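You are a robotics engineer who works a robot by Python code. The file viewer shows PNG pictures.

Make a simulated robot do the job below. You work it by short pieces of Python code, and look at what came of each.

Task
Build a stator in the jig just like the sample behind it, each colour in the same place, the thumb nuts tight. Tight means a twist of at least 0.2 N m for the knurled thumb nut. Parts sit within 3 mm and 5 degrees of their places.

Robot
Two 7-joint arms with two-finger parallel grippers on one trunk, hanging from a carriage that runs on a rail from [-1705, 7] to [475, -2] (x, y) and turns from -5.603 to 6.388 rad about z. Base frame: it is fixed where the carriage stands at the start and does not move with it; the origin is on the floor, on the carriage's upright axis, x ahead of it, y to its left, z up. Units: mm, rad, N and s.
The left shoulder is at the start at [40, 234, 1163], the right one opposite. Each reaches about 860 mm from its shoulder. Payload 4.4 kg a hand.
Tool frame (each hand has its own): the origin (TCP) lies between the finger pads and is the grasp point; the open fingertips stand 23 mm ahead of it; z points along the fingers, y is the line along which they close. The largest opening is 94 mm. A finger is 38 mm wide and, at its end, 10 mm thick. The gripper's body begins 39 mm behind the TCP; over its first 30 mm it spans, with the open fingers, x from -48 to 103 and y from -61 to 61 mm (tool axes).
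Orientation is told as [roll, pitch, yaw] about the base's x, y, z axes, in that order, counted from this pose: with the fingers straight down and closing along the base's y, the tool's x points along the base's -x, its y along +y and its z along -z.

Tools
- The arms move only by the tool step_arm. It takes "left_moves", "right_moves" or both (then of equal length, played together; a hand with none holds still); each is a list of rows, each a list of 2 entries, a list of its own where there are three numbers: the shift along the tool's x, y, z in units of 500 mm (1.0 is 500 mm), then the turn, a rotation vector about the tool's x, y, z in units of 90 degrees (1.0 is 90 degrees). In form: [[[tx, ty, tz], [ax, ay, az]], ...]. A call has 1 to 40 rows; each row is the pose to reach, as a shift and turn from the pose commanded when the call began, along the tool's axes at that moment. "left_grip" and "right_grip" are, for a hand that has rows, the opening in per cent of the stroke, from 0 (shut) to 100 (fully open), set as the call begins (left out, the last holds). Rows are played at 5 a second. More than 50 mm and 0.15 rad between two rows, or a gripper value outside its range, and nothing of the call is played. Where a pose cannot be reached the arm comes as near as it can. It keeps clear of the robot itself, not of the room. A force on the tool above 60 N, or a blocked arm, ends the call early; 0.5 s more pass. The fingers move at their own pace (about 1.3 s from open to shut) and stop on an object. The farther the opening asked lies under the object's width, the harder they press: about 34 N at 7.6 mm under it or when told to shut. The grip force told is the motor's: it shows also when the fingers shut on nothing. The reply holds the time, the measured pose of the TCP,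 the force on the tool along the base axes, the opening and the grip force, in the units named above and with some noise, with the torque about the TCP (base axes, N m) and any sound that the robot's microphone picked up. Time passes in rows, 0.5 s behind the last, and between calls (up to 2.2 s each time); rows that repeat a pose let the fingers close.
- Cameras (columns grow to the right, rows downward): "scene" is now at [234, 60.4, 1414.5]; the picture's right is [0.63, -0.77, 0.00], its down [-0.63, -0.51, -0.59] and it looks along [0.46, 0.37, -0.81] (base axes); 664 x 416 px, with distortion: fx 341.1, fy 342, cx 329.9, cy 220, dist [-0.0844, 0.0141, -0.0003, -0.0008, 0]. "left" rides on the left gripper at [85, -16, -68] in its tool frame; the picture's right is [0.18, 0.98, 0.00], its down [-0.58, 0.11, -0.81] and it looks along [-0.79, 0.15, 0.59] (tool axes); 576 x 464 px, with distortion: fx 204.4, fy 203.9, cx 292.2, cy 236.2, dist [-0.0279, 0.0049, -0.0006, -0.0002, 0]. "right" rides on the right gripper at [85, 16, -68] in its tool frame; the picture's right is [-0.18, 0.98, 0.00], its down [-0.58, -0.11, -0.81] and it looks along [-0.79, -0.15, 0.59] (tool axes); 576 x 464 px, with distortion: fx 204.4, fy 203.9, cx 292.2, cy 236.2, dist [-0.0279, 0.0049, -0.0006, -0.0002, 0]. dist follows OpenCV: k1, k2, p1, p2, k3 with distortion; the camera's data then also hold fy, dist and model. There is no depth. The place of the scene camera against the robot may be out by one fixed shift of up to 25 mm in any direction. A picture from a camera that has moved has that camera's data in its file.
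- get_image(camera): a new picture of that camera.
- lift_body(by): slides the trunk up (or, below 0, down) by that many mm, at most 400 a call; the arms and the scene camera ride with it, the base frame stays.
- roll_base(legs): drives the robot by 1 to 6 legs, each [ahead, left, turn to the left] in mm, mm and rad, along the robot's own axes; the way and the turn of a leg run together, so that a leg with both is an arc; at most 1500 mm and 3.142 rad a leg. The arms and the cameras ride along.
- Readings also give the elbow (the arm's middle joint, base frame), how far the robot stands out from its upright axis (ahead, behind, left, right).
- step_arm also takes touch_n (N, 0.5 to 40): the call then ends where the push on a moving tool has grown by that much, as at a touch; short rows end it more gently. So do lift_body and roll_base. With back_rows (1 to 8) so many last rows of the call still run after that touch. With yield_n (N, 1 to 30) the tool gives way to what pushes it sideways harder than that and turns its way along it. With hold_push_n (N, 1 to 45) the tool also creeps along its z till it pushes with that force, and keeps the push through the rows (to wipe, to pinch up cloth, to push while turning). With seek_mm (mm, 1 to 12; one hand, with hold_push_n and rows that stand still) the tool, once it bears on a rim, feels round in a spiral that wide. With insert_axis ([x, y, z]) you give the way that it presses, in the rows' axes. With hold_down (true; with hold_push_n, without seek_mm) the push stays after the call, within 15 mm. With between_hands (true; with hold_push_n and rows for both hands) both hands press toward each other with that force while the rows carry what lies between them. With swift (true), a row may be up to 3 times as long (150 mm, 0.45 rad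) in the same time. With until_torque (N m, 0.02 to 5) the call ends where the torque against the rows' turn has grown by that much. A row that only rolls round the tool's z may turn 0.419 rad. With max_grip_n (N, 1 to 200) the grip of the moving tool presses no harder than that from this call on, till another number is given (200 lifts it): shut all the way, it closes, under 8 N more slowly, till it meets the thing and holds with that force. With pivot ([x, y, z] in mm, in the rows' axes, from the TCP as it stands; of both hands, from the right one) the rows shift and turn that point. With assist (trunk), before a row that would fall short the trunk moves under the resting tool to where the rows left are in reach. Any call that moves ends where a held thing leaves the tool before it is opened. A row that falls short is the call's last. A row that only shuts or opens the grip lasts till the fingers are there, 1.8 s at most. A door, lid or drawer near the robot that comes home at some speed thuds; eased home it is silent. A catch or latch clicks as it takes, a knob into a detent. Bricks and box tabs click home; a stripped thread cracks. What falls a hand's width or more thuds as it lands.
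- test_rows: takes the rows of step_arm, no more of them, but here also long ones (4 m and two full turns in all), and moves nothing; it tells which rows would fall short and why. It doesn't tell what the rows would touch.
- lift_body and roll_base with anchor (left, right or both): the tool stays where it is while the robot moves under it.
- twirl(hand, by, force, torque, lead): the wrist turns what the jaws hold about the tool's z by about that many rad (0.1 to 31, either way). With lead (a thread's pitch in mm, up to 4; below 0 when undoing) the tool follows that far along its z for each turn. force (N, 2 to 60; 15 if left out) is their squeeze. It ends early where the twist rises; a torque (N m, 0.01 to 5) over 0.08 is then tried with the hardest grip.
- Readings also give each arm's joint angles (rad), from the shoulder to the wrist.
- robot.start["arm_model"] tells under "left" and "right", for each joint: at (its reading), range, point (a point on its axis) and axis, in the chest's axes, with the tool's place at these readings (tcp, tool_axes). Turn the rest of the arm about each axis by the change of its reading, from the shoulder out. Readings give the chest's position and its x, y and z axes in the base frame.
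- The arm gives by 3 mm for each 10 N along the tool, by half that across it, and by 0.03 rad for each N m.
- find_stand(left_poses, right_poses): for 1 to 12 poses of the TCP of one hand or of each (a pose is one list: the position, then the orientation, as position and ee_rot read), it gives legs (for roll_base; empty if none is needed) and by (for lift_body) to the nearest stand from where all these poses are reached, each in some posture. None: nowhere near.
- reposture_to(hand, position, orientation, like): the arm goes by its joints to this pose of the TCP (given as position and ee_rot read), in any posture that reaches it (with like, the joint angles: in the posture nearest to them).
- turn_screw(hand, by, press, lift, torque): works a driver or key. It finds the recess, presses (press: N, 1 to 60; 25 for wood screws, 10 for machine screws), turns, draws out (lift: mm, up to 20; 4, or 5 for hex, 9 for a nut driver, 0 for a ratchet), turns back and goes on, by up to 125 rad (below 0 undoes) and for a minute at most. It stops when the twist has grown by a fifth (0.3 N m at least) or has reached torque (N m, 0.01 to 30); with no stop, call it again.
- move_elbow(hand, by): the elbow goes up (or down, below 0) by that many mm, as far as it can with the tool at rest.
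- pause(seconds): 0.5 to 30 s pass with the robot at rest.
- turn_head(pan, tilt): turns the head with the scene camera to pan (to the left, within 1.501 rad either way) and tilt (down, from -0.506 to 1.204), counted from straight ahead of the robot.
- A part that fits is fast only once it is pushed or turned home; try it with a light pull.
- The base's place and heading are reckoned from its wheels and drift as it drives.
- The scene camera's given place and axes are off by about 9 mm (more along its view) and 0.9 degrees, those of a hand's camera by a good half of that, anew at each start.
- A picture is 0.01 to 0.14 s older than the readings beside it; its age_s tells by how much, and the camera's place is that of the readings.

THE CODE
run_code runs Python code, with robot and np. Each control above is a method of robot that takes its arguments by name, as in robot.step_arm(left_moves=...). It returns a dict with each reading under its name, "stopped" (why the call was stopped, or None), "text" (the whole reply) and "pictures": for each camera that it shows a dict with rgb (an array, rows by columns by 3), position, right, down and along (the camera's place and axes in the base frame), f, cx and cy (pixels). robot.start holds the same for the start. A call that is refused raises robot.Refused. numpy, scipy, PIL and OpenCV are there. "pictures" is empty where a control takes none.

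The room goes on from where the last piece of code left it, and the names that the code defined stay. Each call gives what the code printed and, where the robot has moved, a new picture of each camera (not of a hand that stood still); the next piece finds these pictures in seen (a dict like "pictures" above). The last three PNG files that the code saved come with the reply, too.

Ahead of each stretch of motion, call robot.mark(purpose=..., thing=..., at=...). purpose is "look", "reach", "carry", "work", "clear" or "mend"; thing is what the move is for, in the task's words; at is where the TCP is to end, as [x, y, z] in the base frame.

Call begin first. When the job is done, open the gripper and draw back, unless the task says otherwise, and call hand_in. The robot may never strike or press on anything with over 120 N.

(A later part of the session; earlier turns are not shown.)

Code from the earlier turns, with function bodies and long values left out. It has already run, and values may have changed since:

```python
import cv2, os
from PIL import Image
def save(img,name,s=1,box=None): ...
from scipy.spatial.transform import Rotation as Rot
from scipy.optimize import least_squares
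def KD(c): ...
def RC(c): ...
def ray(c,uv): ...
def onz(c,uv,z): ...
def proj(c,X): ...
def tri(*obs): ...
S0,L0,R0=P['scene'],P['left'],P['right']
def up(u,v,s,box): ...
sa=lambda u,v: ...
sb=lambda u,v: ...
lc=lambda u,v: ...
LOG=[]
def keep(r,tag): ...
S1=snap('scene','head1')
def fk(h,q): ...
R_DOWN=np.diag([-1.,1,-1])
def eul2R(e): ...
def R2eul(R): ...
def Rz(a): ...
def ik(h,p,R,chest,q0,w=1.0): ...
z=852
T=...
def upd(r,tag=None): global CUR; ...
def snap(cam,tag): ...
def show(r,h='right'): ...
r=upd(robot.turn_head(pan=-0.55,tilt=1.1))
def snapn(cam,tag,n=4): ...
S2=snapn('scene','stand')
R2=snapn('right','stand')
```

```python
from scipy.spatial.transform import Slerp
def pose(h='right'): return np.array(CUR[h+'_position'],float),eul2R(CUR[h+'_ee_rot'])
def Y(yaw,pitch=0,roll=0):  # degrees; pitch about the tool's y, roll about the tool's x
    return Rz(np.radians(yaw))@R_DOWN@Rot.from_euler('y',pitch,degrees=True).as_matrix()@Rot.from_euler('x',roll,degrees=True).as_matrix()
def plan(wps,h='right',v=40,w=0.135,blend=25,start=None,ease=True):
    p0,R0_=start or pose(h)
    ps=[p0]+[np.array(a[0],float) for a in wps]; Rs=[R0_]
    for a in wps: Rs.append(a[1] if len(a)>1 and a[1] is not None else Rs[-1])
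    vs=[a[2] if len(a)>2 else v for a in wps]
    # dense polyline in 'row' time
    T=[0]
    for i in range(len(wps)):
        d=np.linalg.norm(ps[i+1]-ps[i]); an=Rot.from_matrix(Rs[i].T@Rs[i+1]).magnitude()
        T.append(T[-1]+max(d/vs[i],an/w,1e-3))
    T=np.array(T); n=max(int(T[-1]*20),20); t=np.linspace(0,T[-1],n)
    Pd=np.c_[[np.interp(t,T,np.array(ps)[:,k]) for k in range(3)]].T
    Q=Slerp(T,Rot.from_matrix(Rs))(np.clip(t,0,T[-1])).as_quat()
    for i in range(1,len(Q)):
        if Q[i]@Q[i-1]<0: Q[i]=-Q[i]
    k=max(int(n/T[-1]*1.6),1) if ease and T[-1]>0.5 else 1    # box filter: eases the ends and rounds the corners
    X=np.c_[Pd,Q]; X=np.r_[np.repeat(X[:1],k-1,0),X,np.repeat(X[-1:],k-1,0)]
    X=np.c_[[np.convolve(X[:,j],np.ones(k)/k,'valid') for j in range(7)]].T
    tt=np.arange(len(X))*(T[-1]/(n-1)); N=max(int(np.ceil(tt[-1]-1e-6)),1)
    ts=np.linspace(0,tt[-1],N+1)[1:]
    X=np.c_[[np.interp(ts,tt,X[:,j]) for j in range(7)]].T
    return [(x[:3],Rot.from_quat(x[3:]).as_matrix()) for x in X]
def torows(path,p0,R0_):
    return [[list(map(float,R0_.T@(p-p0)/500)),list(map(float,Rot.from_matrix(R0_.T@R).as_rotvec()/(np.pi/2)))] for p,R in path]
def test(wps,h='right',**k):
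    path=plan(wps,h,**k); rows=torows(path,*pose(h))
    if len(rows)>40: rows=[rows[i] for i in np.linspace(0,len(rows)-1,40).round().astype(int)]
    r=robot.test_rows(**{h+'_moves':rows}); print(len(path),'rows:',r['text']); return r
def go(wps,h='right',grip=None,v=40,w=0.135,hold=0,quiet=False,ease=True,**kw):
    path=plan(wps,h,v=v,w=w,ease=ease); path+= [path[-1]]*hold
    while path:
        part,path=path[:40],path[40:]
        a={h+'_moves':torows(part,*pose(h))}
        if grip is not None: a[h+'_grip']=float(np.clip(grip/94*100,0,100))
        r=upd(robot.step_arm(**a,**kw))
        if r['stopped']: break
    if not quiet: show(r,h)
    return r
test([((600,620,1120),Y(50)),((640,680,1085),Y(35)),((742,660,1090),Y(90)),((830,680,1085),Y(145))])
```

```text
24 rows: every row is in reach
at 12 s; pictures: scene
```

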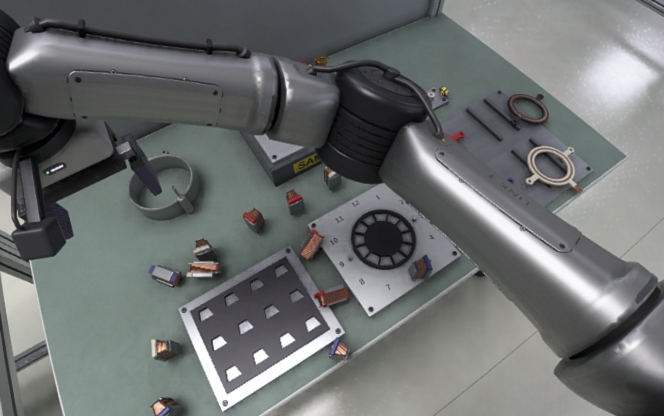

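```python
s1=lambda u,v:up(u,v,4,(340,160)); r2=lambda u,v:up(u,v,4,(0,0)); s2=lambda u,v:up(u,v,4,(110,140))
print('nutR',tri((S0,sa(441,100)),(S1,s1(868,97)),(R2,r2(537,1042))))
print('plate',tri((S0,sa(367,403)),(S1,s1(653,334)),(R2,r2(753,755)),(S2,s2(658,67))))
print('plate2',tri((S0,sa(587,266)),(S1,s1(944,306)),(R2,r2(436,814))))
print('jig',tri((R2,r2(585,386)),(S2,s2(814,342))))
print('tray',tri((R2,r2(705,285)),(S2,s2(712,442))),tri((R2,r2(1275,121)),(S2,s2(296,681))))
print('stud',tri((R2,r2(1148,760)),(S2,s2(253,187))))
```

```text
nutR (array([855.38, 779.35, 993.99]), [array([-1.1, -4.1]), array([-0. ,  2.8]), array([ 1. , -1.3])])
plate (array([653.61, 656.63, 913.07]), [array([-2.3, -2.2]), array([-0.7,  4.3]), array([-2.2, -0.9]), array([-0.7, -2.3])])
plate2 (array([872.29, 668.61, 902.39]), [array([-0.9, -3.5]), array([-0.4,  3.7]), array([0.6, 0.1])])
jig (array([654.14, 505.92, 844.37]), [array([-0. , -0.6]), array([-0. , -0.5])])
tray (array([583.14, 487.12, 839.02]), [array([-0.,  0.]), array([-0.,  0.])]) (array([353.41, 490.02, 826.11]), [array([-1.5,  2. ]), array([-0.8,  1.4])])
stud (array([447.78, 705.38, 907.23]), [array([-0.3, -1.9]), array([-1. , -1.8])])
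at 12 s; pictures: none, as the robot has not moved
```

```python
robot.mark(purpose='look',thing='sample stator',at=[690,690,1068])
go([((690,690,1068),Y(35))])
V1=snapn('right','samp1'); save(V1,'a.png',5,(170,30,420,270))
```

```text
t 14.4 stop None p [689.2, 690.2, 1068.3] rot [0.0, -0.003, 0.611] F [-0.4, 0.2, 0.1] T [0.0, -0.03, 0.0] open 94.1 0.0 q [1.517, 0.379, -1.442, 0.915, 1.461, -1.627, 1.475]
   ["right joints allow a turn about the tool's z of: [1.571, -4.363]"]
at 14 s; pictures: scene, right, a.png
```

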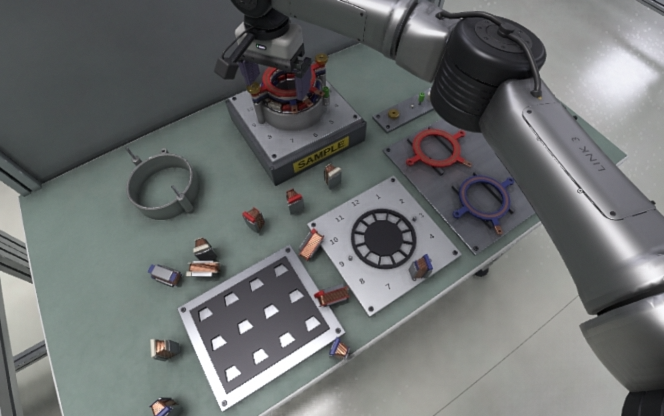

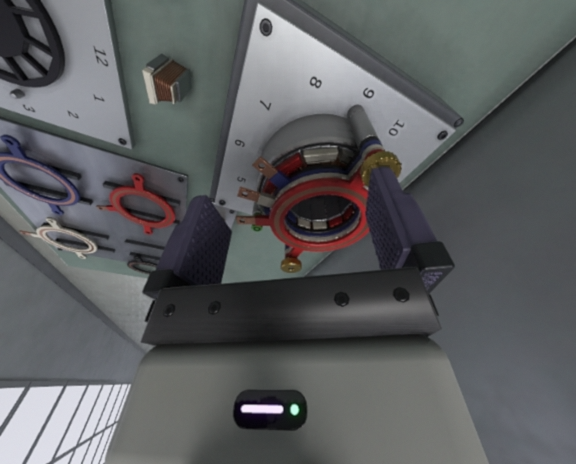

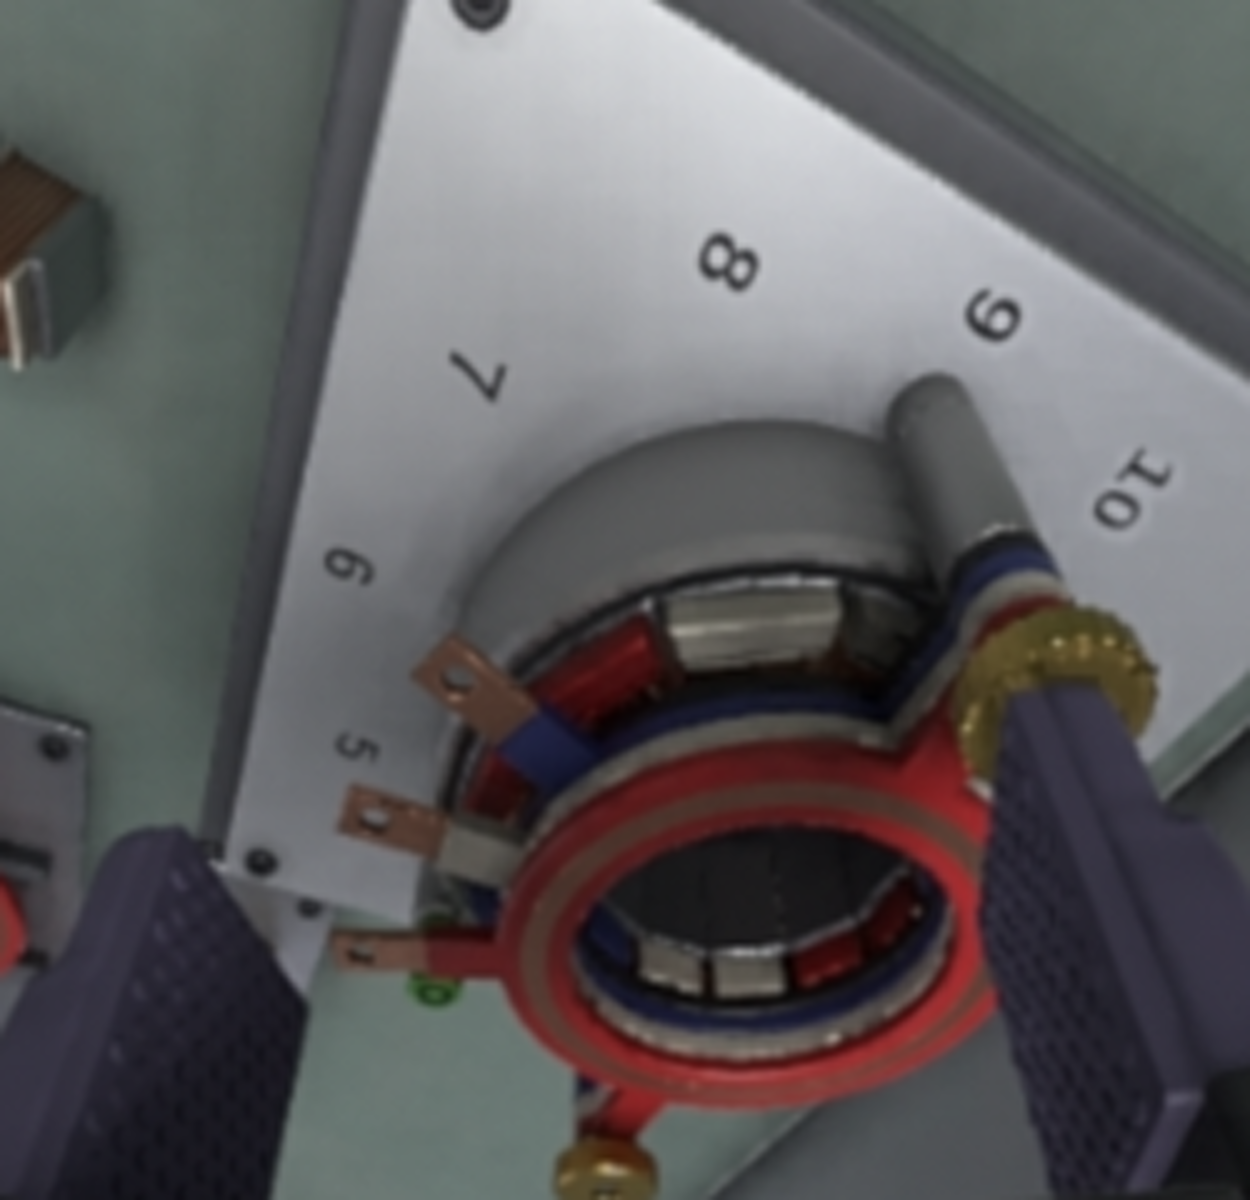

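```python
SS1=snapn('scene','samp1')
robot.mark(purpose='look',thing='sample stator',at=[825,700,1062])
go([((760,680,1068),Y(90)),((825,700,1062),Y(140))])
V2=snapn('right','samp2'); save(V2,'a.png',5,(170,30,420,280)); save(SS1,'b.png',5,(370,70,600,260))
```

```text
t 18.0 stop None p [826.9, 699.0, 1062.0] rot [0.004, -0.005, 2.444] F [-0.1, -0.1, -0.5] T [-0.02, -0.02, -0.06] open 94.1 0.1 q [1.513, 0.503, -1.45, 0.737, 1.475, -1.593, -0.661]
   ["right joints allow a turn about the tool's z of: [3.665, -2.269]"]
at 18 s; pictures: scene, right, a.png, b.png
```

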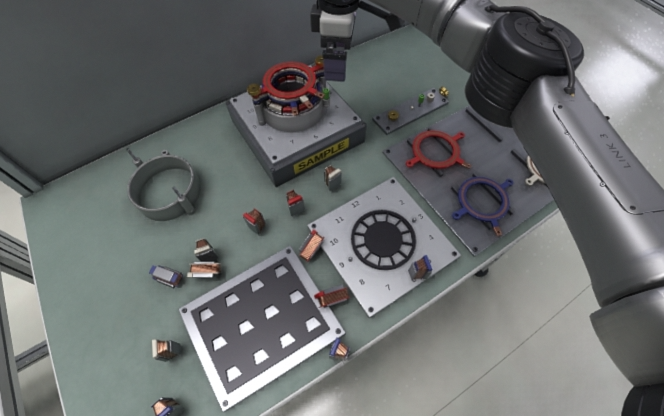

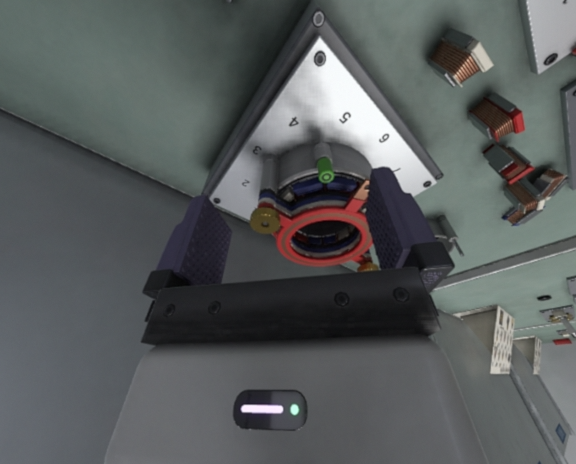

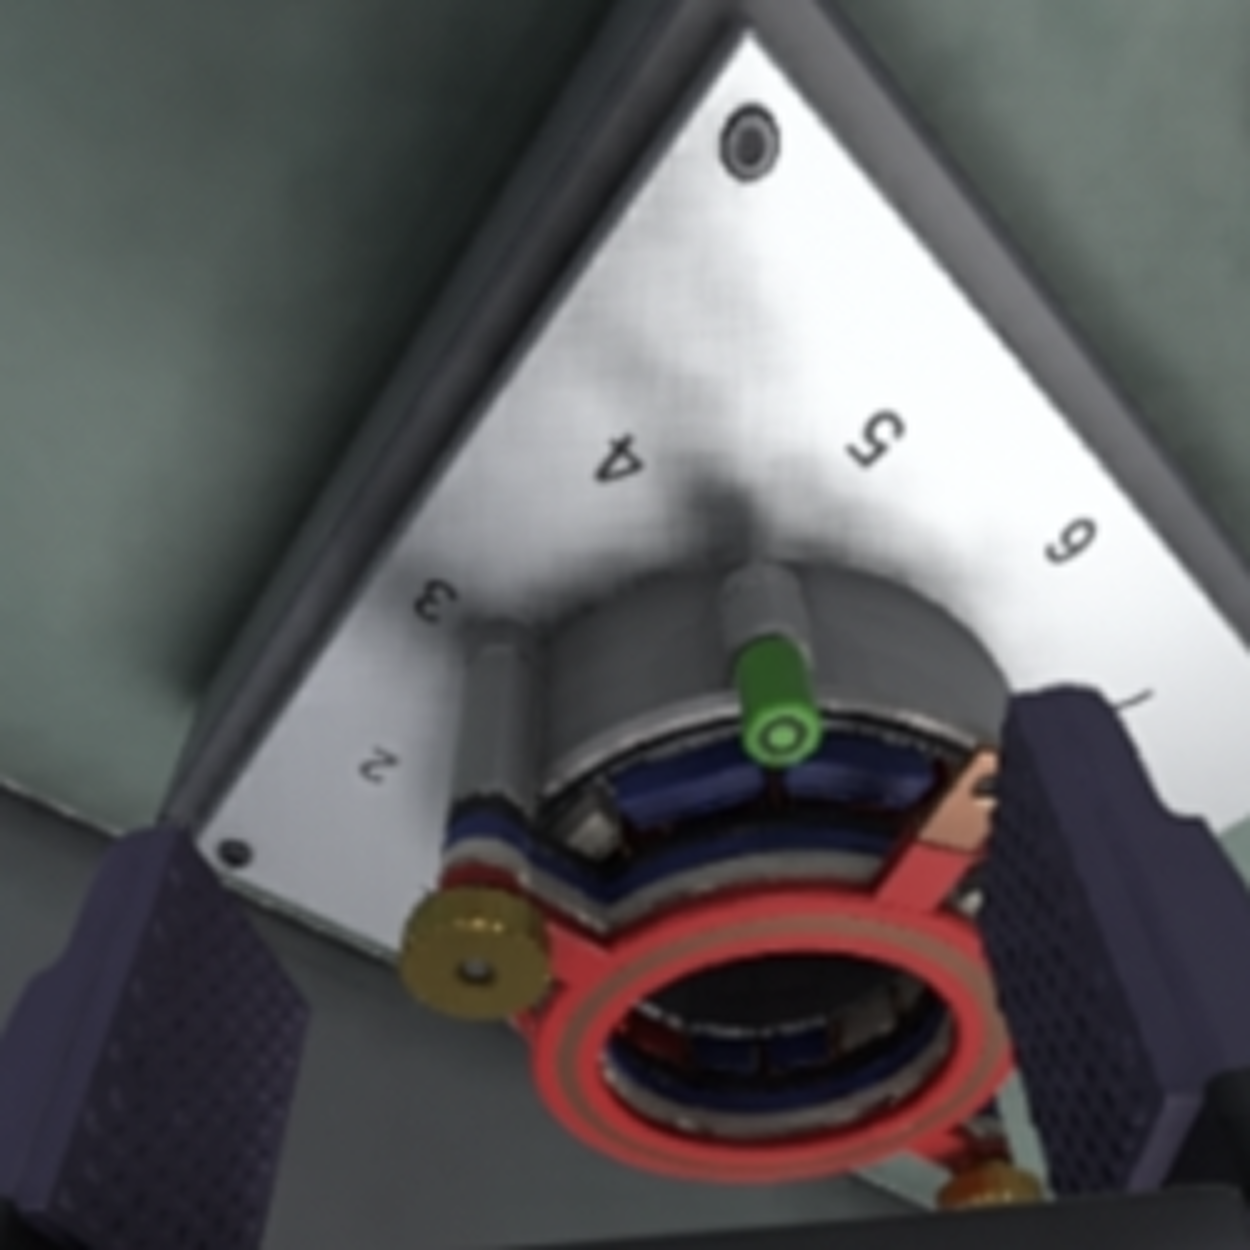

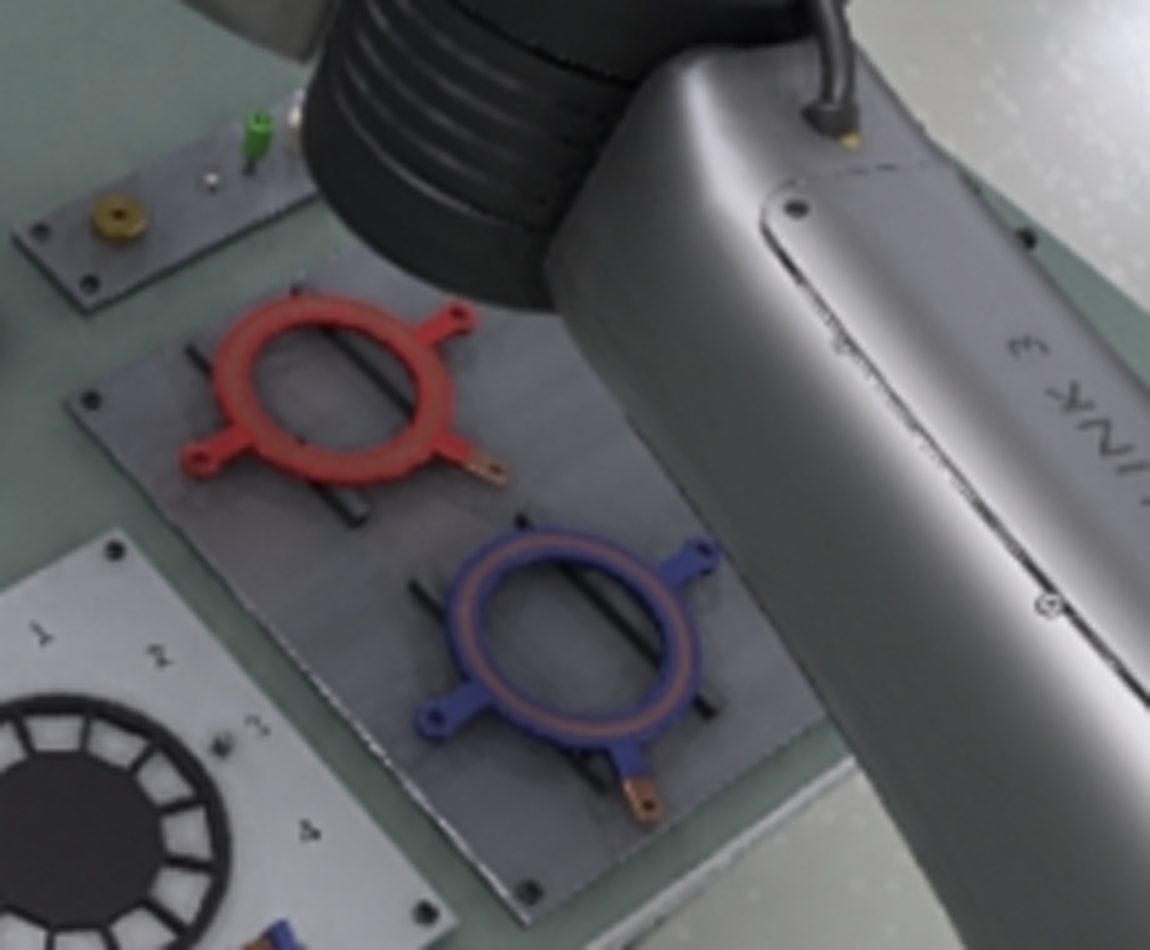

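```python
SS2=snapn('scene','samp2')
robot.mark(purpose='look',thing='thumb nuts, sensor and white part',at=[1020,630,985])
go([((930,660,1055),Y(115)),((1020,630,985),Y(90))])
V3=snapn('right','small'); save(V3,'a.png',4,(130,0,460,250))
```

```text
t 21.0 stop None p [1018.6, 631.8, 986.2] rot [-0.006, 0.0, 1.572] F [-0.2, 0.2, -0.4] T [0.0, 0.02, -0.01] open 94.1 0.0 q [1.375, 0.785, -1.421, 0.703, 1.468, -1.473, -0.105]
   ["right joints allow a turn about the tool's z of: [2.967, -2.793]"]
at 21 s; pictures: scene, right, a.png
```

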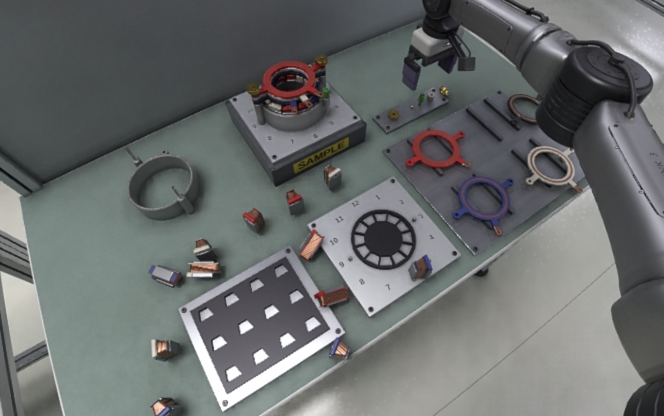

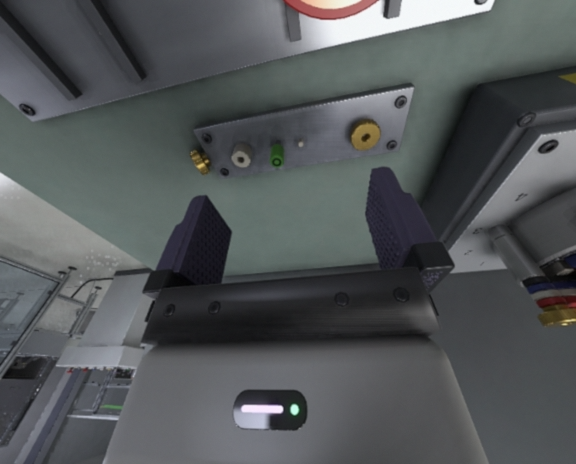

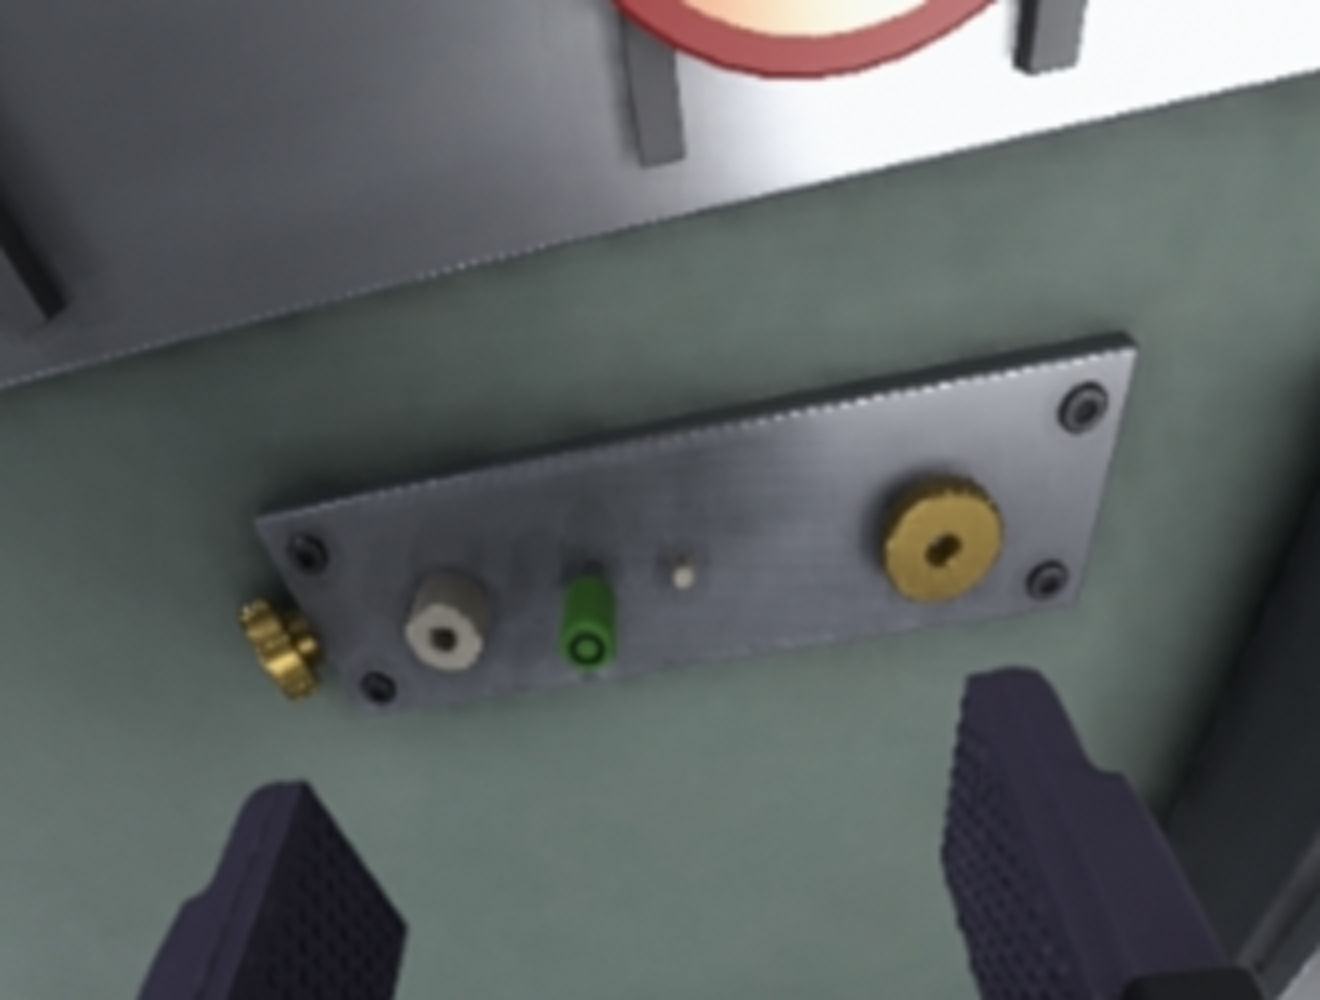

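```python
SS3=snapn('scene','small')
robot.mark(purpose='reach',thing='blue segment on the jig plate',at=[755,425,990])
go([((900,520,1010),Y(90)),((755,425,990),Y(90))])
V4=snapn('right','jig1'); save(V4,'a.png',3,(60,0,576,280))
```

```text
t 23.6 stop None p [756.1, 422.9, 989.4] rot [0.001, 0.002, 1.572] F [1.1, 0.4, -0.5] T [0.0, -0.01, 0.02] open 94.1 0.0 q [1.304, 1.054, -1.492, 2.114, 1.379, -1.508, 1.042]
   ["right joints allow a turn about the tool's z of: [1.92, -4.014]"]
at 24 s; pictures: scene, right, a.png
```

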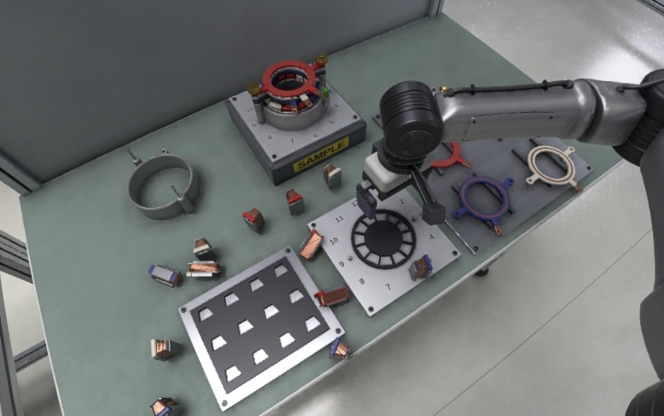

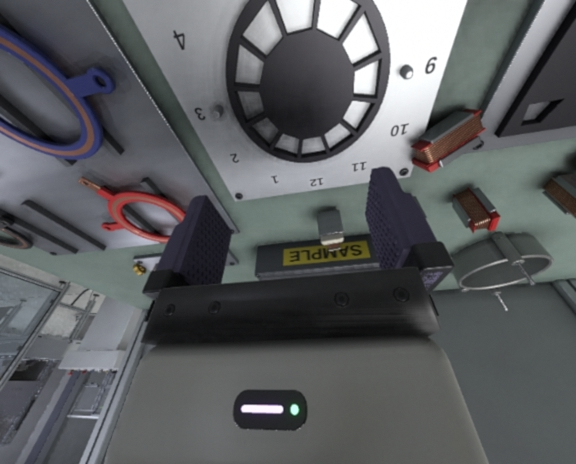

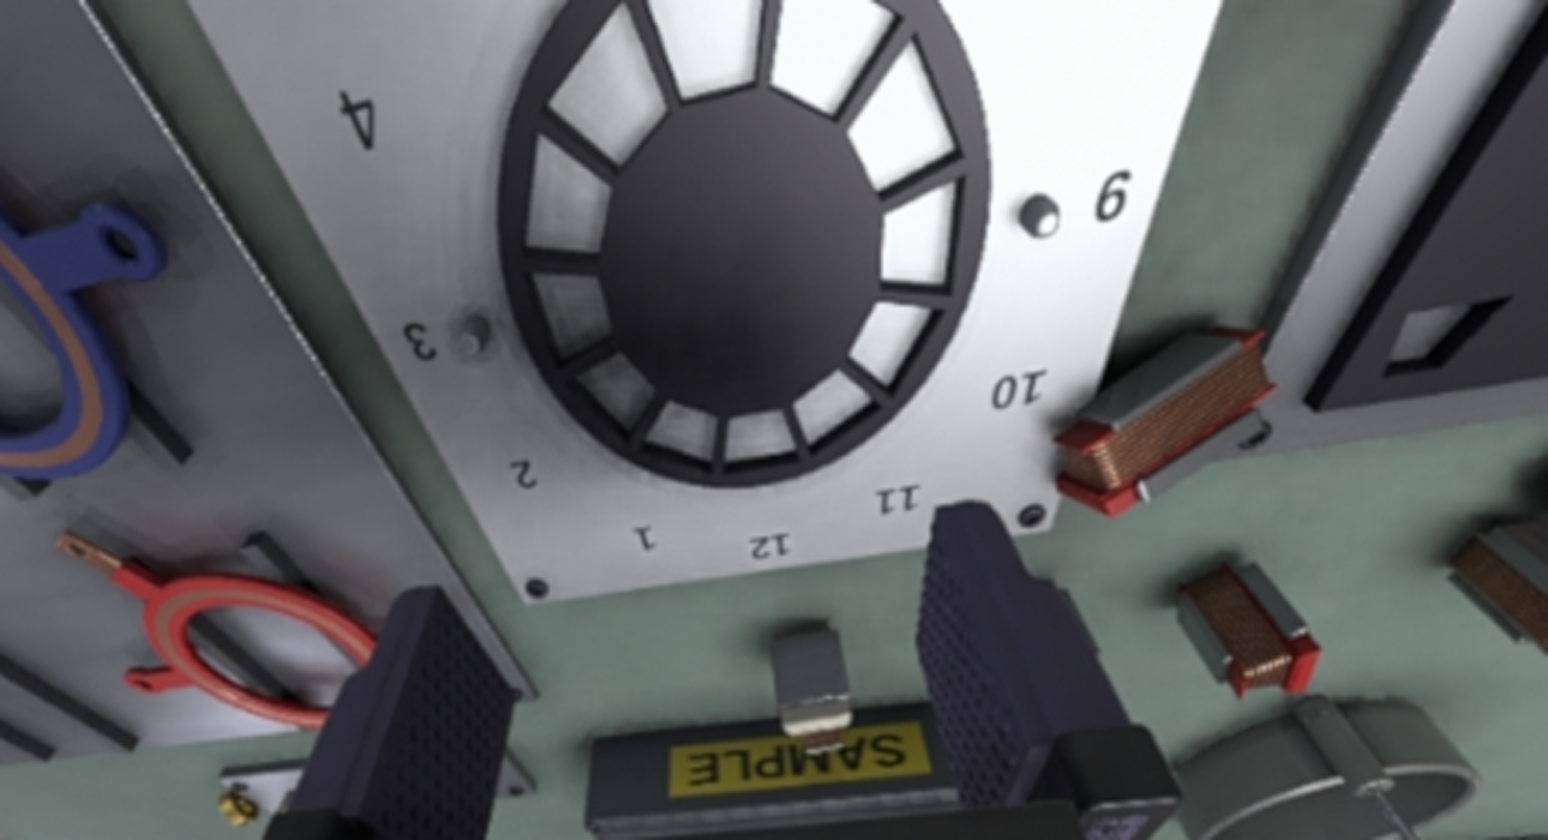

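```python
SS4=snapn('scene','jig1')
def ortho(c,z,x0,x1,y0,y1,res=0.25):
    xs=np.arange(x0,x1,res); ys=np.arange(y1,y0,-res)
    X,Yy=np.meshgrid(xs,ys); Pw=np.c_[X.ravel(),Yy.ravel(),np.full(X.size,z)]
    uv=proj(c,Pw).astype(np.float32); bad=((Pw-c['position'])@RC(c))[:,2]<1
    uv[bad]=-10
    return cv2.remap(c['rgb'],uv[:,0].reshape(X.shape),uv[:,1].reshape(X.shape),cv2.INTER_CUBIC)
def grid(im,x0,y1,res,step=10,lab=20):
    im=im.copy(); H,W=im.shape[:2]; ov=im.copy()
    for x in np.arange(np.ceil(x0/step)*step,x0+W*res,step):
        u=int(round((x-x0)/res)); cv2.line(ov,(u,0),(u,H),(0,255,255),1)
        if x%lab==0: cv2.putText(im,str(int(x)),(u+2,12),0,0.45,(255,255,0),1);cv2.putText(ov,str(int(x)),(u+2,12),0,0.45,(255,255,0),1)
    for y in np.arange(np.floor(y1/step)*step,y1-H*res,-step):
        v=int(round((y1-y)/res)); cv2.line(ov,(0,v),(W,v),(0,255,255),1)
        if y%lab==0: cv2.putText(im,str(int(y)),(2,v-2),0,0.45,(255,255,0),1);cv2.putText(ov,str(int(y)),(2,v-2),0,0.45,(255,255,0),1)
    return cv2.addWeighted(im,0.75,ov,0.25,0)
def oview(c,z,x0,x1,y0,y1,res=0.25,step=10,lab=20): return grid(ortho(c,z,x0,x1,y0,y1,res),x0,y1,res,step,lab)
def wr(im,name): Image.fromarray(np.ascontiguousarray(im)).save(name)
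OBS={ # rough pixels
'R2':dict(JBL=r2(585,386),JBR=r2(216,494),TBR=r2(705,285),TBL=r2(1275,121),SFL=r2(753,755),SFR=r2(436,814),GBL=r2(313,645),NFL=r2(347,739),NFR=r2(126,786)),
'V1':dict(SFL=(266,27),SFR=(222,202),SBL=(443,135),JBR=(122,141),GBL=(180.5,179)),
'V2':dict(SFR=(320,58.5),SBR=(217,200.5),SFL=(427,184),JBL=(550,59)),
'V3':dict(NFL=(400.5,101.5),NBL=(391.5,144.5),NFR=(206.5,137.5),NBR=(224,171.5),SFR=(548,147),GBR=(27,110)),
'V4':dict(JBL=(403.5,171.5),JBR=(238.5,195.5)),
}
VW=dict(R2=R2,V1=V1,V2=V2,V3=V3,V4=V4)
def tiles(items,hw=12,s=8,ncol=7):
    out=[]
    for c,uv,lab in items:
        M=np.array([[s,0,-(uv[0]-hw)*s],[0,s,-(uv[1]-hw)*s]],float)
        t=cv2.warpAffine(c['rgb'],M,(2*hw*s,2*hw*s),flags=cv2.INTER_CUBIC)
        cv2.drawMarker(t,(hw*s,hw*s),(255,0,0),cv2.MARKER_CROSS,10,1); cv2.putText(t,lab,(2,14),0,0.5,(255,255,0),1); out.append(t)
    while len(out)%ncol: out.append(out[0]*0)
    return np.vstack([np.hstack(out[i:i+ncol]) for i in range(0,len(out),ncol)])
def blob(c,uv,z,rad=4.6):
    # centre of a dark screw head, measured in the rectified plane
    p=onz(c,uv,z); res=0.2
    for it in range(3):
        g=ortho(c,z,p[0]-8,p[0]+8.01,p[1]-8.01,p[1]+8,res).astype(float).mean(2)
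        yy,xx=np.mgrid[:g.shape[0],:g.shape[1]]; dx=xx*res-8; dy=8-yy*res; rr=np.hypot(dx,dy)
        ring=(rr>rad+1.3)&(rr<rad+2.6); bg=np.median(g[ring]); lo=np.percentile(g[rr<rad],25)
        m=np.clip((bg-g)/(bg-lo+1e-6),0,1); b=(m>0.5)&(rr<rad+1.5)
        from scipy.ndimage import binary_fill_holes
        b=binary_fill_holes(b)
        p=p+np.array([dx[b].mean(),dy[b].mean(),0])
    return proj(c,p),np.sqrt(b.sum()/np.pi)*res
items=[]
for v,o in OBS.items():
    for n in o:
        uv,rad=blob(VW[v],o[n],910 if n[0]=='S' else 848); print(v,n,np.round(uv-o[n],1),round(rad,1),end=' | '); o[n]=uv; items.append((VW[v],uv,v+n))
wr(tiles(items),'a.png')
```

```text
R2 JBL [-0.2  0.3] 4.8 | R2 JBR [0.1 0.1] 5.1 | R2 TBR [-0.2 -0.4] 5.1 | R2 TBL [0.1 0.3] 4.7 | R2 SFL [-0.   0.1] 4.8 | R2 SFR [-0.1  0.1] 4.9 | R2 GBL [-0.3 -0. ] 5.1 | R2 NFL [-0.1  0.3] 5.0 | R2 NFR [0.2 0.3] 5.0 | V1 SFL [-0.5  0.1] 5.1 | V1 SFR [-0.3  0.1] 5.1 | V1 SBL [-1.1 -0.1] 5.3 | V1 JBR [0.1 0.2] 5.2 | V1 GBL [-0.1  0.2] 5.0 | V2 SFR [-0.7 -0.3] 5.1 | V2 SBR [-0.6 -0.2] 5.1 | V2 SFL [-0.2 -0.3] 5.3 | V2 JBL [ 0.2 -0.2] 5.4 | V3 NFL [-0.5  0. ] 5.2 | V3 NBL [-0.5 -0. ] 5.2 | V3 NFR [0.7 0.9] 4.7 | V3 NBR [ 0.2 -0.1] 5.2 | V3 SFR [-0.2 -0.5] 5.7 | V3 GBR [ 0.3 -0.7] 5.5 | V4 JBL [-0.2  0. ] 5.3 | V4 JBR [-0.   0.2] 5.2 |
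at 24 s; pictures: a.png
```

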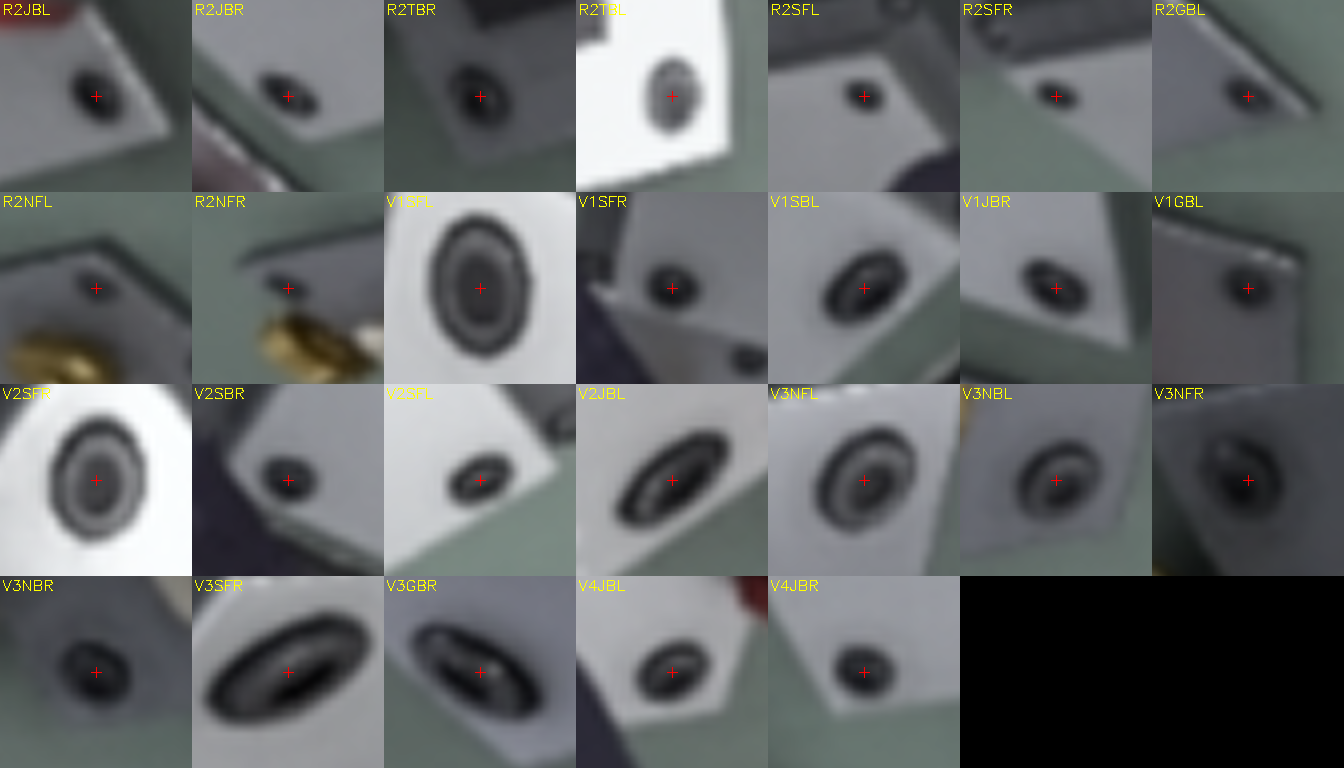

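```python
def corr(c,x):
    R=RC(c); d=dict(c); d['position']=np.array(c['position'])+R@x[:3]
    R2_=R@Rot.from_rotvec(x[3:6]).as_matrix(); d['right'],d['down'],d['along']=R2_.T; return d
def BA(OBS,VW,sp=0.4,sr=0.001,verbose=True,x0=None):
    names=sorted({n for o in OBS.values() for n in o}); groups=sorted({n[0] for n in names}); vs=list(OBS)
    init=[]
    for n in names:
        v=[v for v in vs if n in OBS[v]][0]; init+=list(onz(VW[v],OBS[v][n],910 if n[0]=='S' else 848)[:2])
    xi=np.r_[np.zeros(6),[910 if g=='S' else 848 for g in groups],init,np.zeros(6*len(vs))]
    ng=len(groups); nn=len(names)
    def un(x):
        zs=dict(zip(groups,x[6:6+ng])); LM={n:np.r_[x[6+ng+2*i:8+ng+2*i],zs[n[0]]] for i,n in enumerate(names)}
        return x[:6],LM,x[6+ng+2*nn:].reshape(-1,6)
    def f(x):
        cx,LM,dv=un(x); r=[cx[:3]/5,cx[3:]/0.01,(dv[:,:3]/sp).ravel(),(dv[:,3:]/sr).ravel()]
        for v,d in zip(vs,dv):
            c=corr(VW[v],cx+d); ns=list(OBS[v]); r.append(((proj(c,np.array([LM[n] for n in ns]))-np.array([OBS[v][n] for n in ns]))/0.25).ravel())
        return np.concatenate(r)
    s=least_squares(f,xi,x_scale='jac'); cx,LM,dv=un(s.x); cov=np.linalg.inv(s.jac.T@s.jac); sd=np.sqrt(np.diag(cov))
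    if verbose:
        print('cost',2*s.cost,'dof',len(s.fun)-len(s.x)); print('cam',cx[:3],np.degrees(cx[3:]),'sd',sd[:3],np.degrees(sd[3:6]),'zsd',sd[6:6+ng])
        print({n:np.round(p,1).tolist() for n,p in LM.items()})
        for v,d in zip(vs,dv): print(v,d[:3],np.degrees(d[3:]))
    return cx,LM,dict(zip(vs,dv))
CX,LM,DV=BA(OBS,VW)
```

```text
cost 8.029069589995897 dof 19
cam [ 1.54 -3.   -4.  ] [0.25 0.11 0.36] sd [0.56 4.08 3.03] [0.21 0.08 0.1 ] zsd [5.19e+00 5.04e+00 5.15e+00 5.08e+00 3.33e+10]
{'GBL': [882.1, 571.7, 854.0], 'GBR': [1250.7, 570.6, 854.0], 'JBL': [637.5, 497.2, 860.4], 'JBR': [836.9, 497.0, 860.4], 'NBL': [922.9, 665.8, 858.1], 'NBR': [1101.6, 665.1, 858.1], 'NFL': [922.5, 626.4, 858.1], 'NFR': [1101.1, 626.1, 858.1], 'SBL': [638.8, 847.0, 920.2], 'SBR': [838.7, 846.5, 920.2], 'SFL': [638.3, 647.5, 920.2], 'SFR': [837.7, 646.8, 920.2], 'TBL': [11024.0, -22426.3, 153409.5], 'TBR': [-74833.4, -22174.1, 153409.5]}
R2 [0.07 0.01 0.1 ] [-0.    0.05  0.  ]
V1 [-0.02 -0.09 -0.19] [ 0.01  0.   -0.  ]
V2 [ 0.14 -0.31  0.  ] [ 0.02 -0.02  0.  ]
V3 [-0.15  0.12  0.11] [-0.01 -0.03  0.01]
V4 [-0.03  0.25 -0.04] [-0.02  0.   -0.01]
at 24 s; pictures: none, as the robot has not moved
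```

```python
for n in('TBL','TBR'): OBS['R2'].pop(n)
CX,LM,DV=BA(OBS,VW,verbose=False)
C={v:corr(VW[v],CX+DV[v]) for v in VW}
wr(oview(C['V4'],860.4,650,830,330,490,0.16),'a.png')
wr(oview(C['V4'],866.4,650,830,330,490,0.16),'b.png')
```

```text
at 24 s; pictures: a.png, b.png
```

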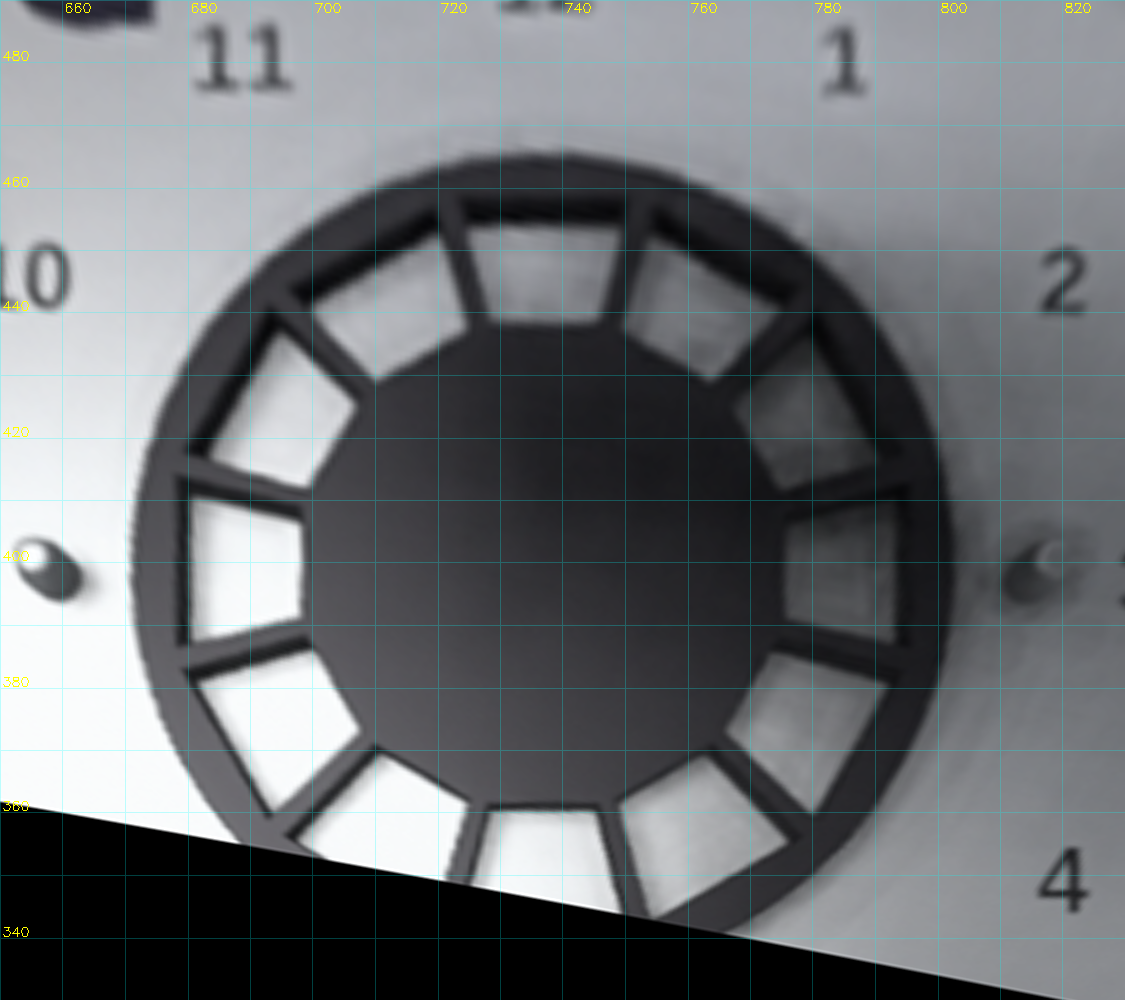

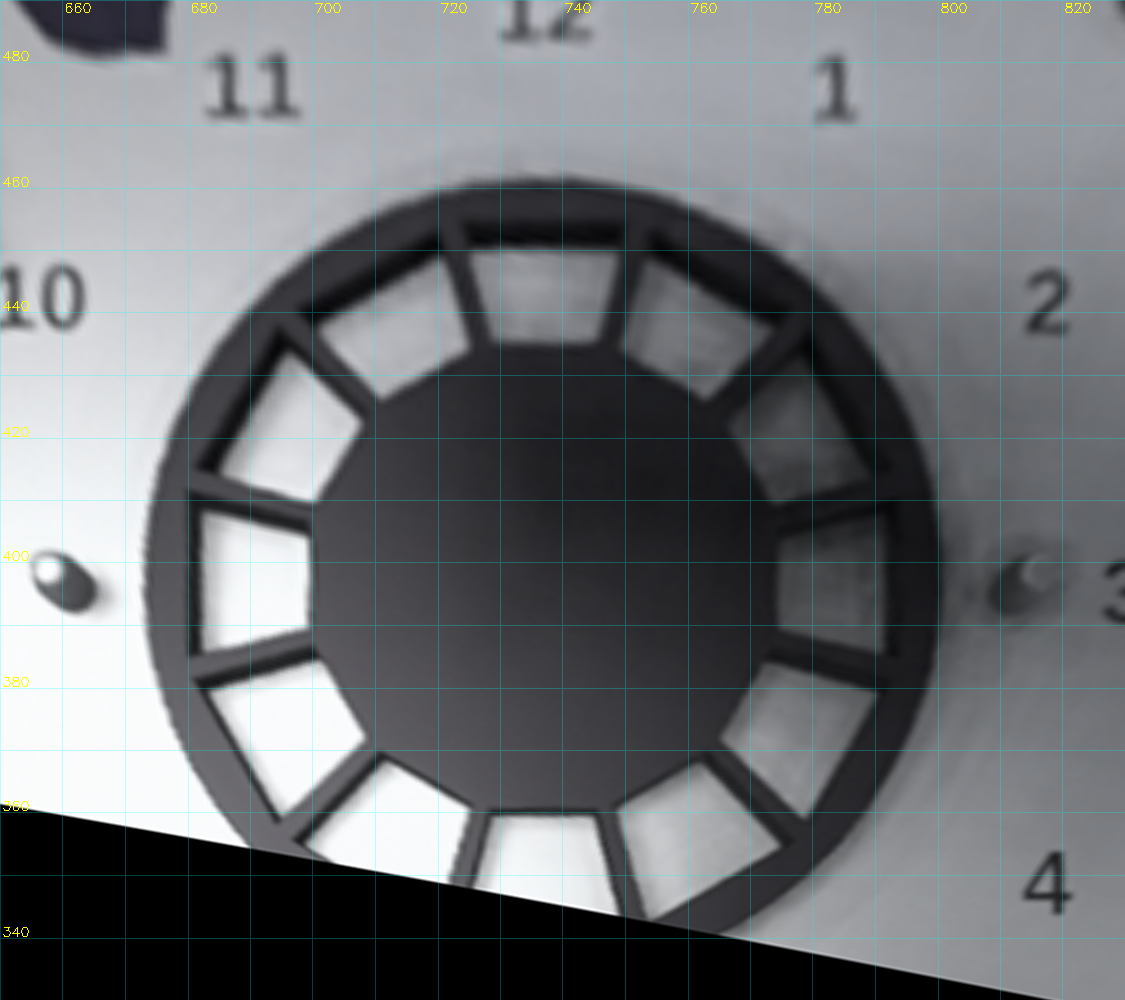

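```python
def crop(c,u,v,hw,hh,s):
    M=np.array([[s,0,-(u-hw)*s],[0,s,-(v-hh)*s]],float)
    return cv2.warpAffine(c['rgb'],M,(int(2*hw*s),int(2*hh*s)),flags=cv2.INTER_CUBIC)
def gam(im,g=0.7): return (255*(im/255.)**g).astype(np.uint8)
wr(gam(np.vstack([np.hstack([crop(V4,448,140,42,42,8),crop(V1,166,80,42,42,8)]),np.hstack([crop(V2,461,58,42,42,8),crop(V2,498,117,42,42,8)])])),'a.png')
wr(gam(np.vstack([np.hstack([crop(L0,390,122,34,34,10),crop(L0,302,64,34,34,10)]),np.hstack([crop(R0,489,108,34,34,10),crop(R0,435,91,34,34,10)])])),'b.png')
```

```text
at 24 s; pictures: a.png, b.png
```

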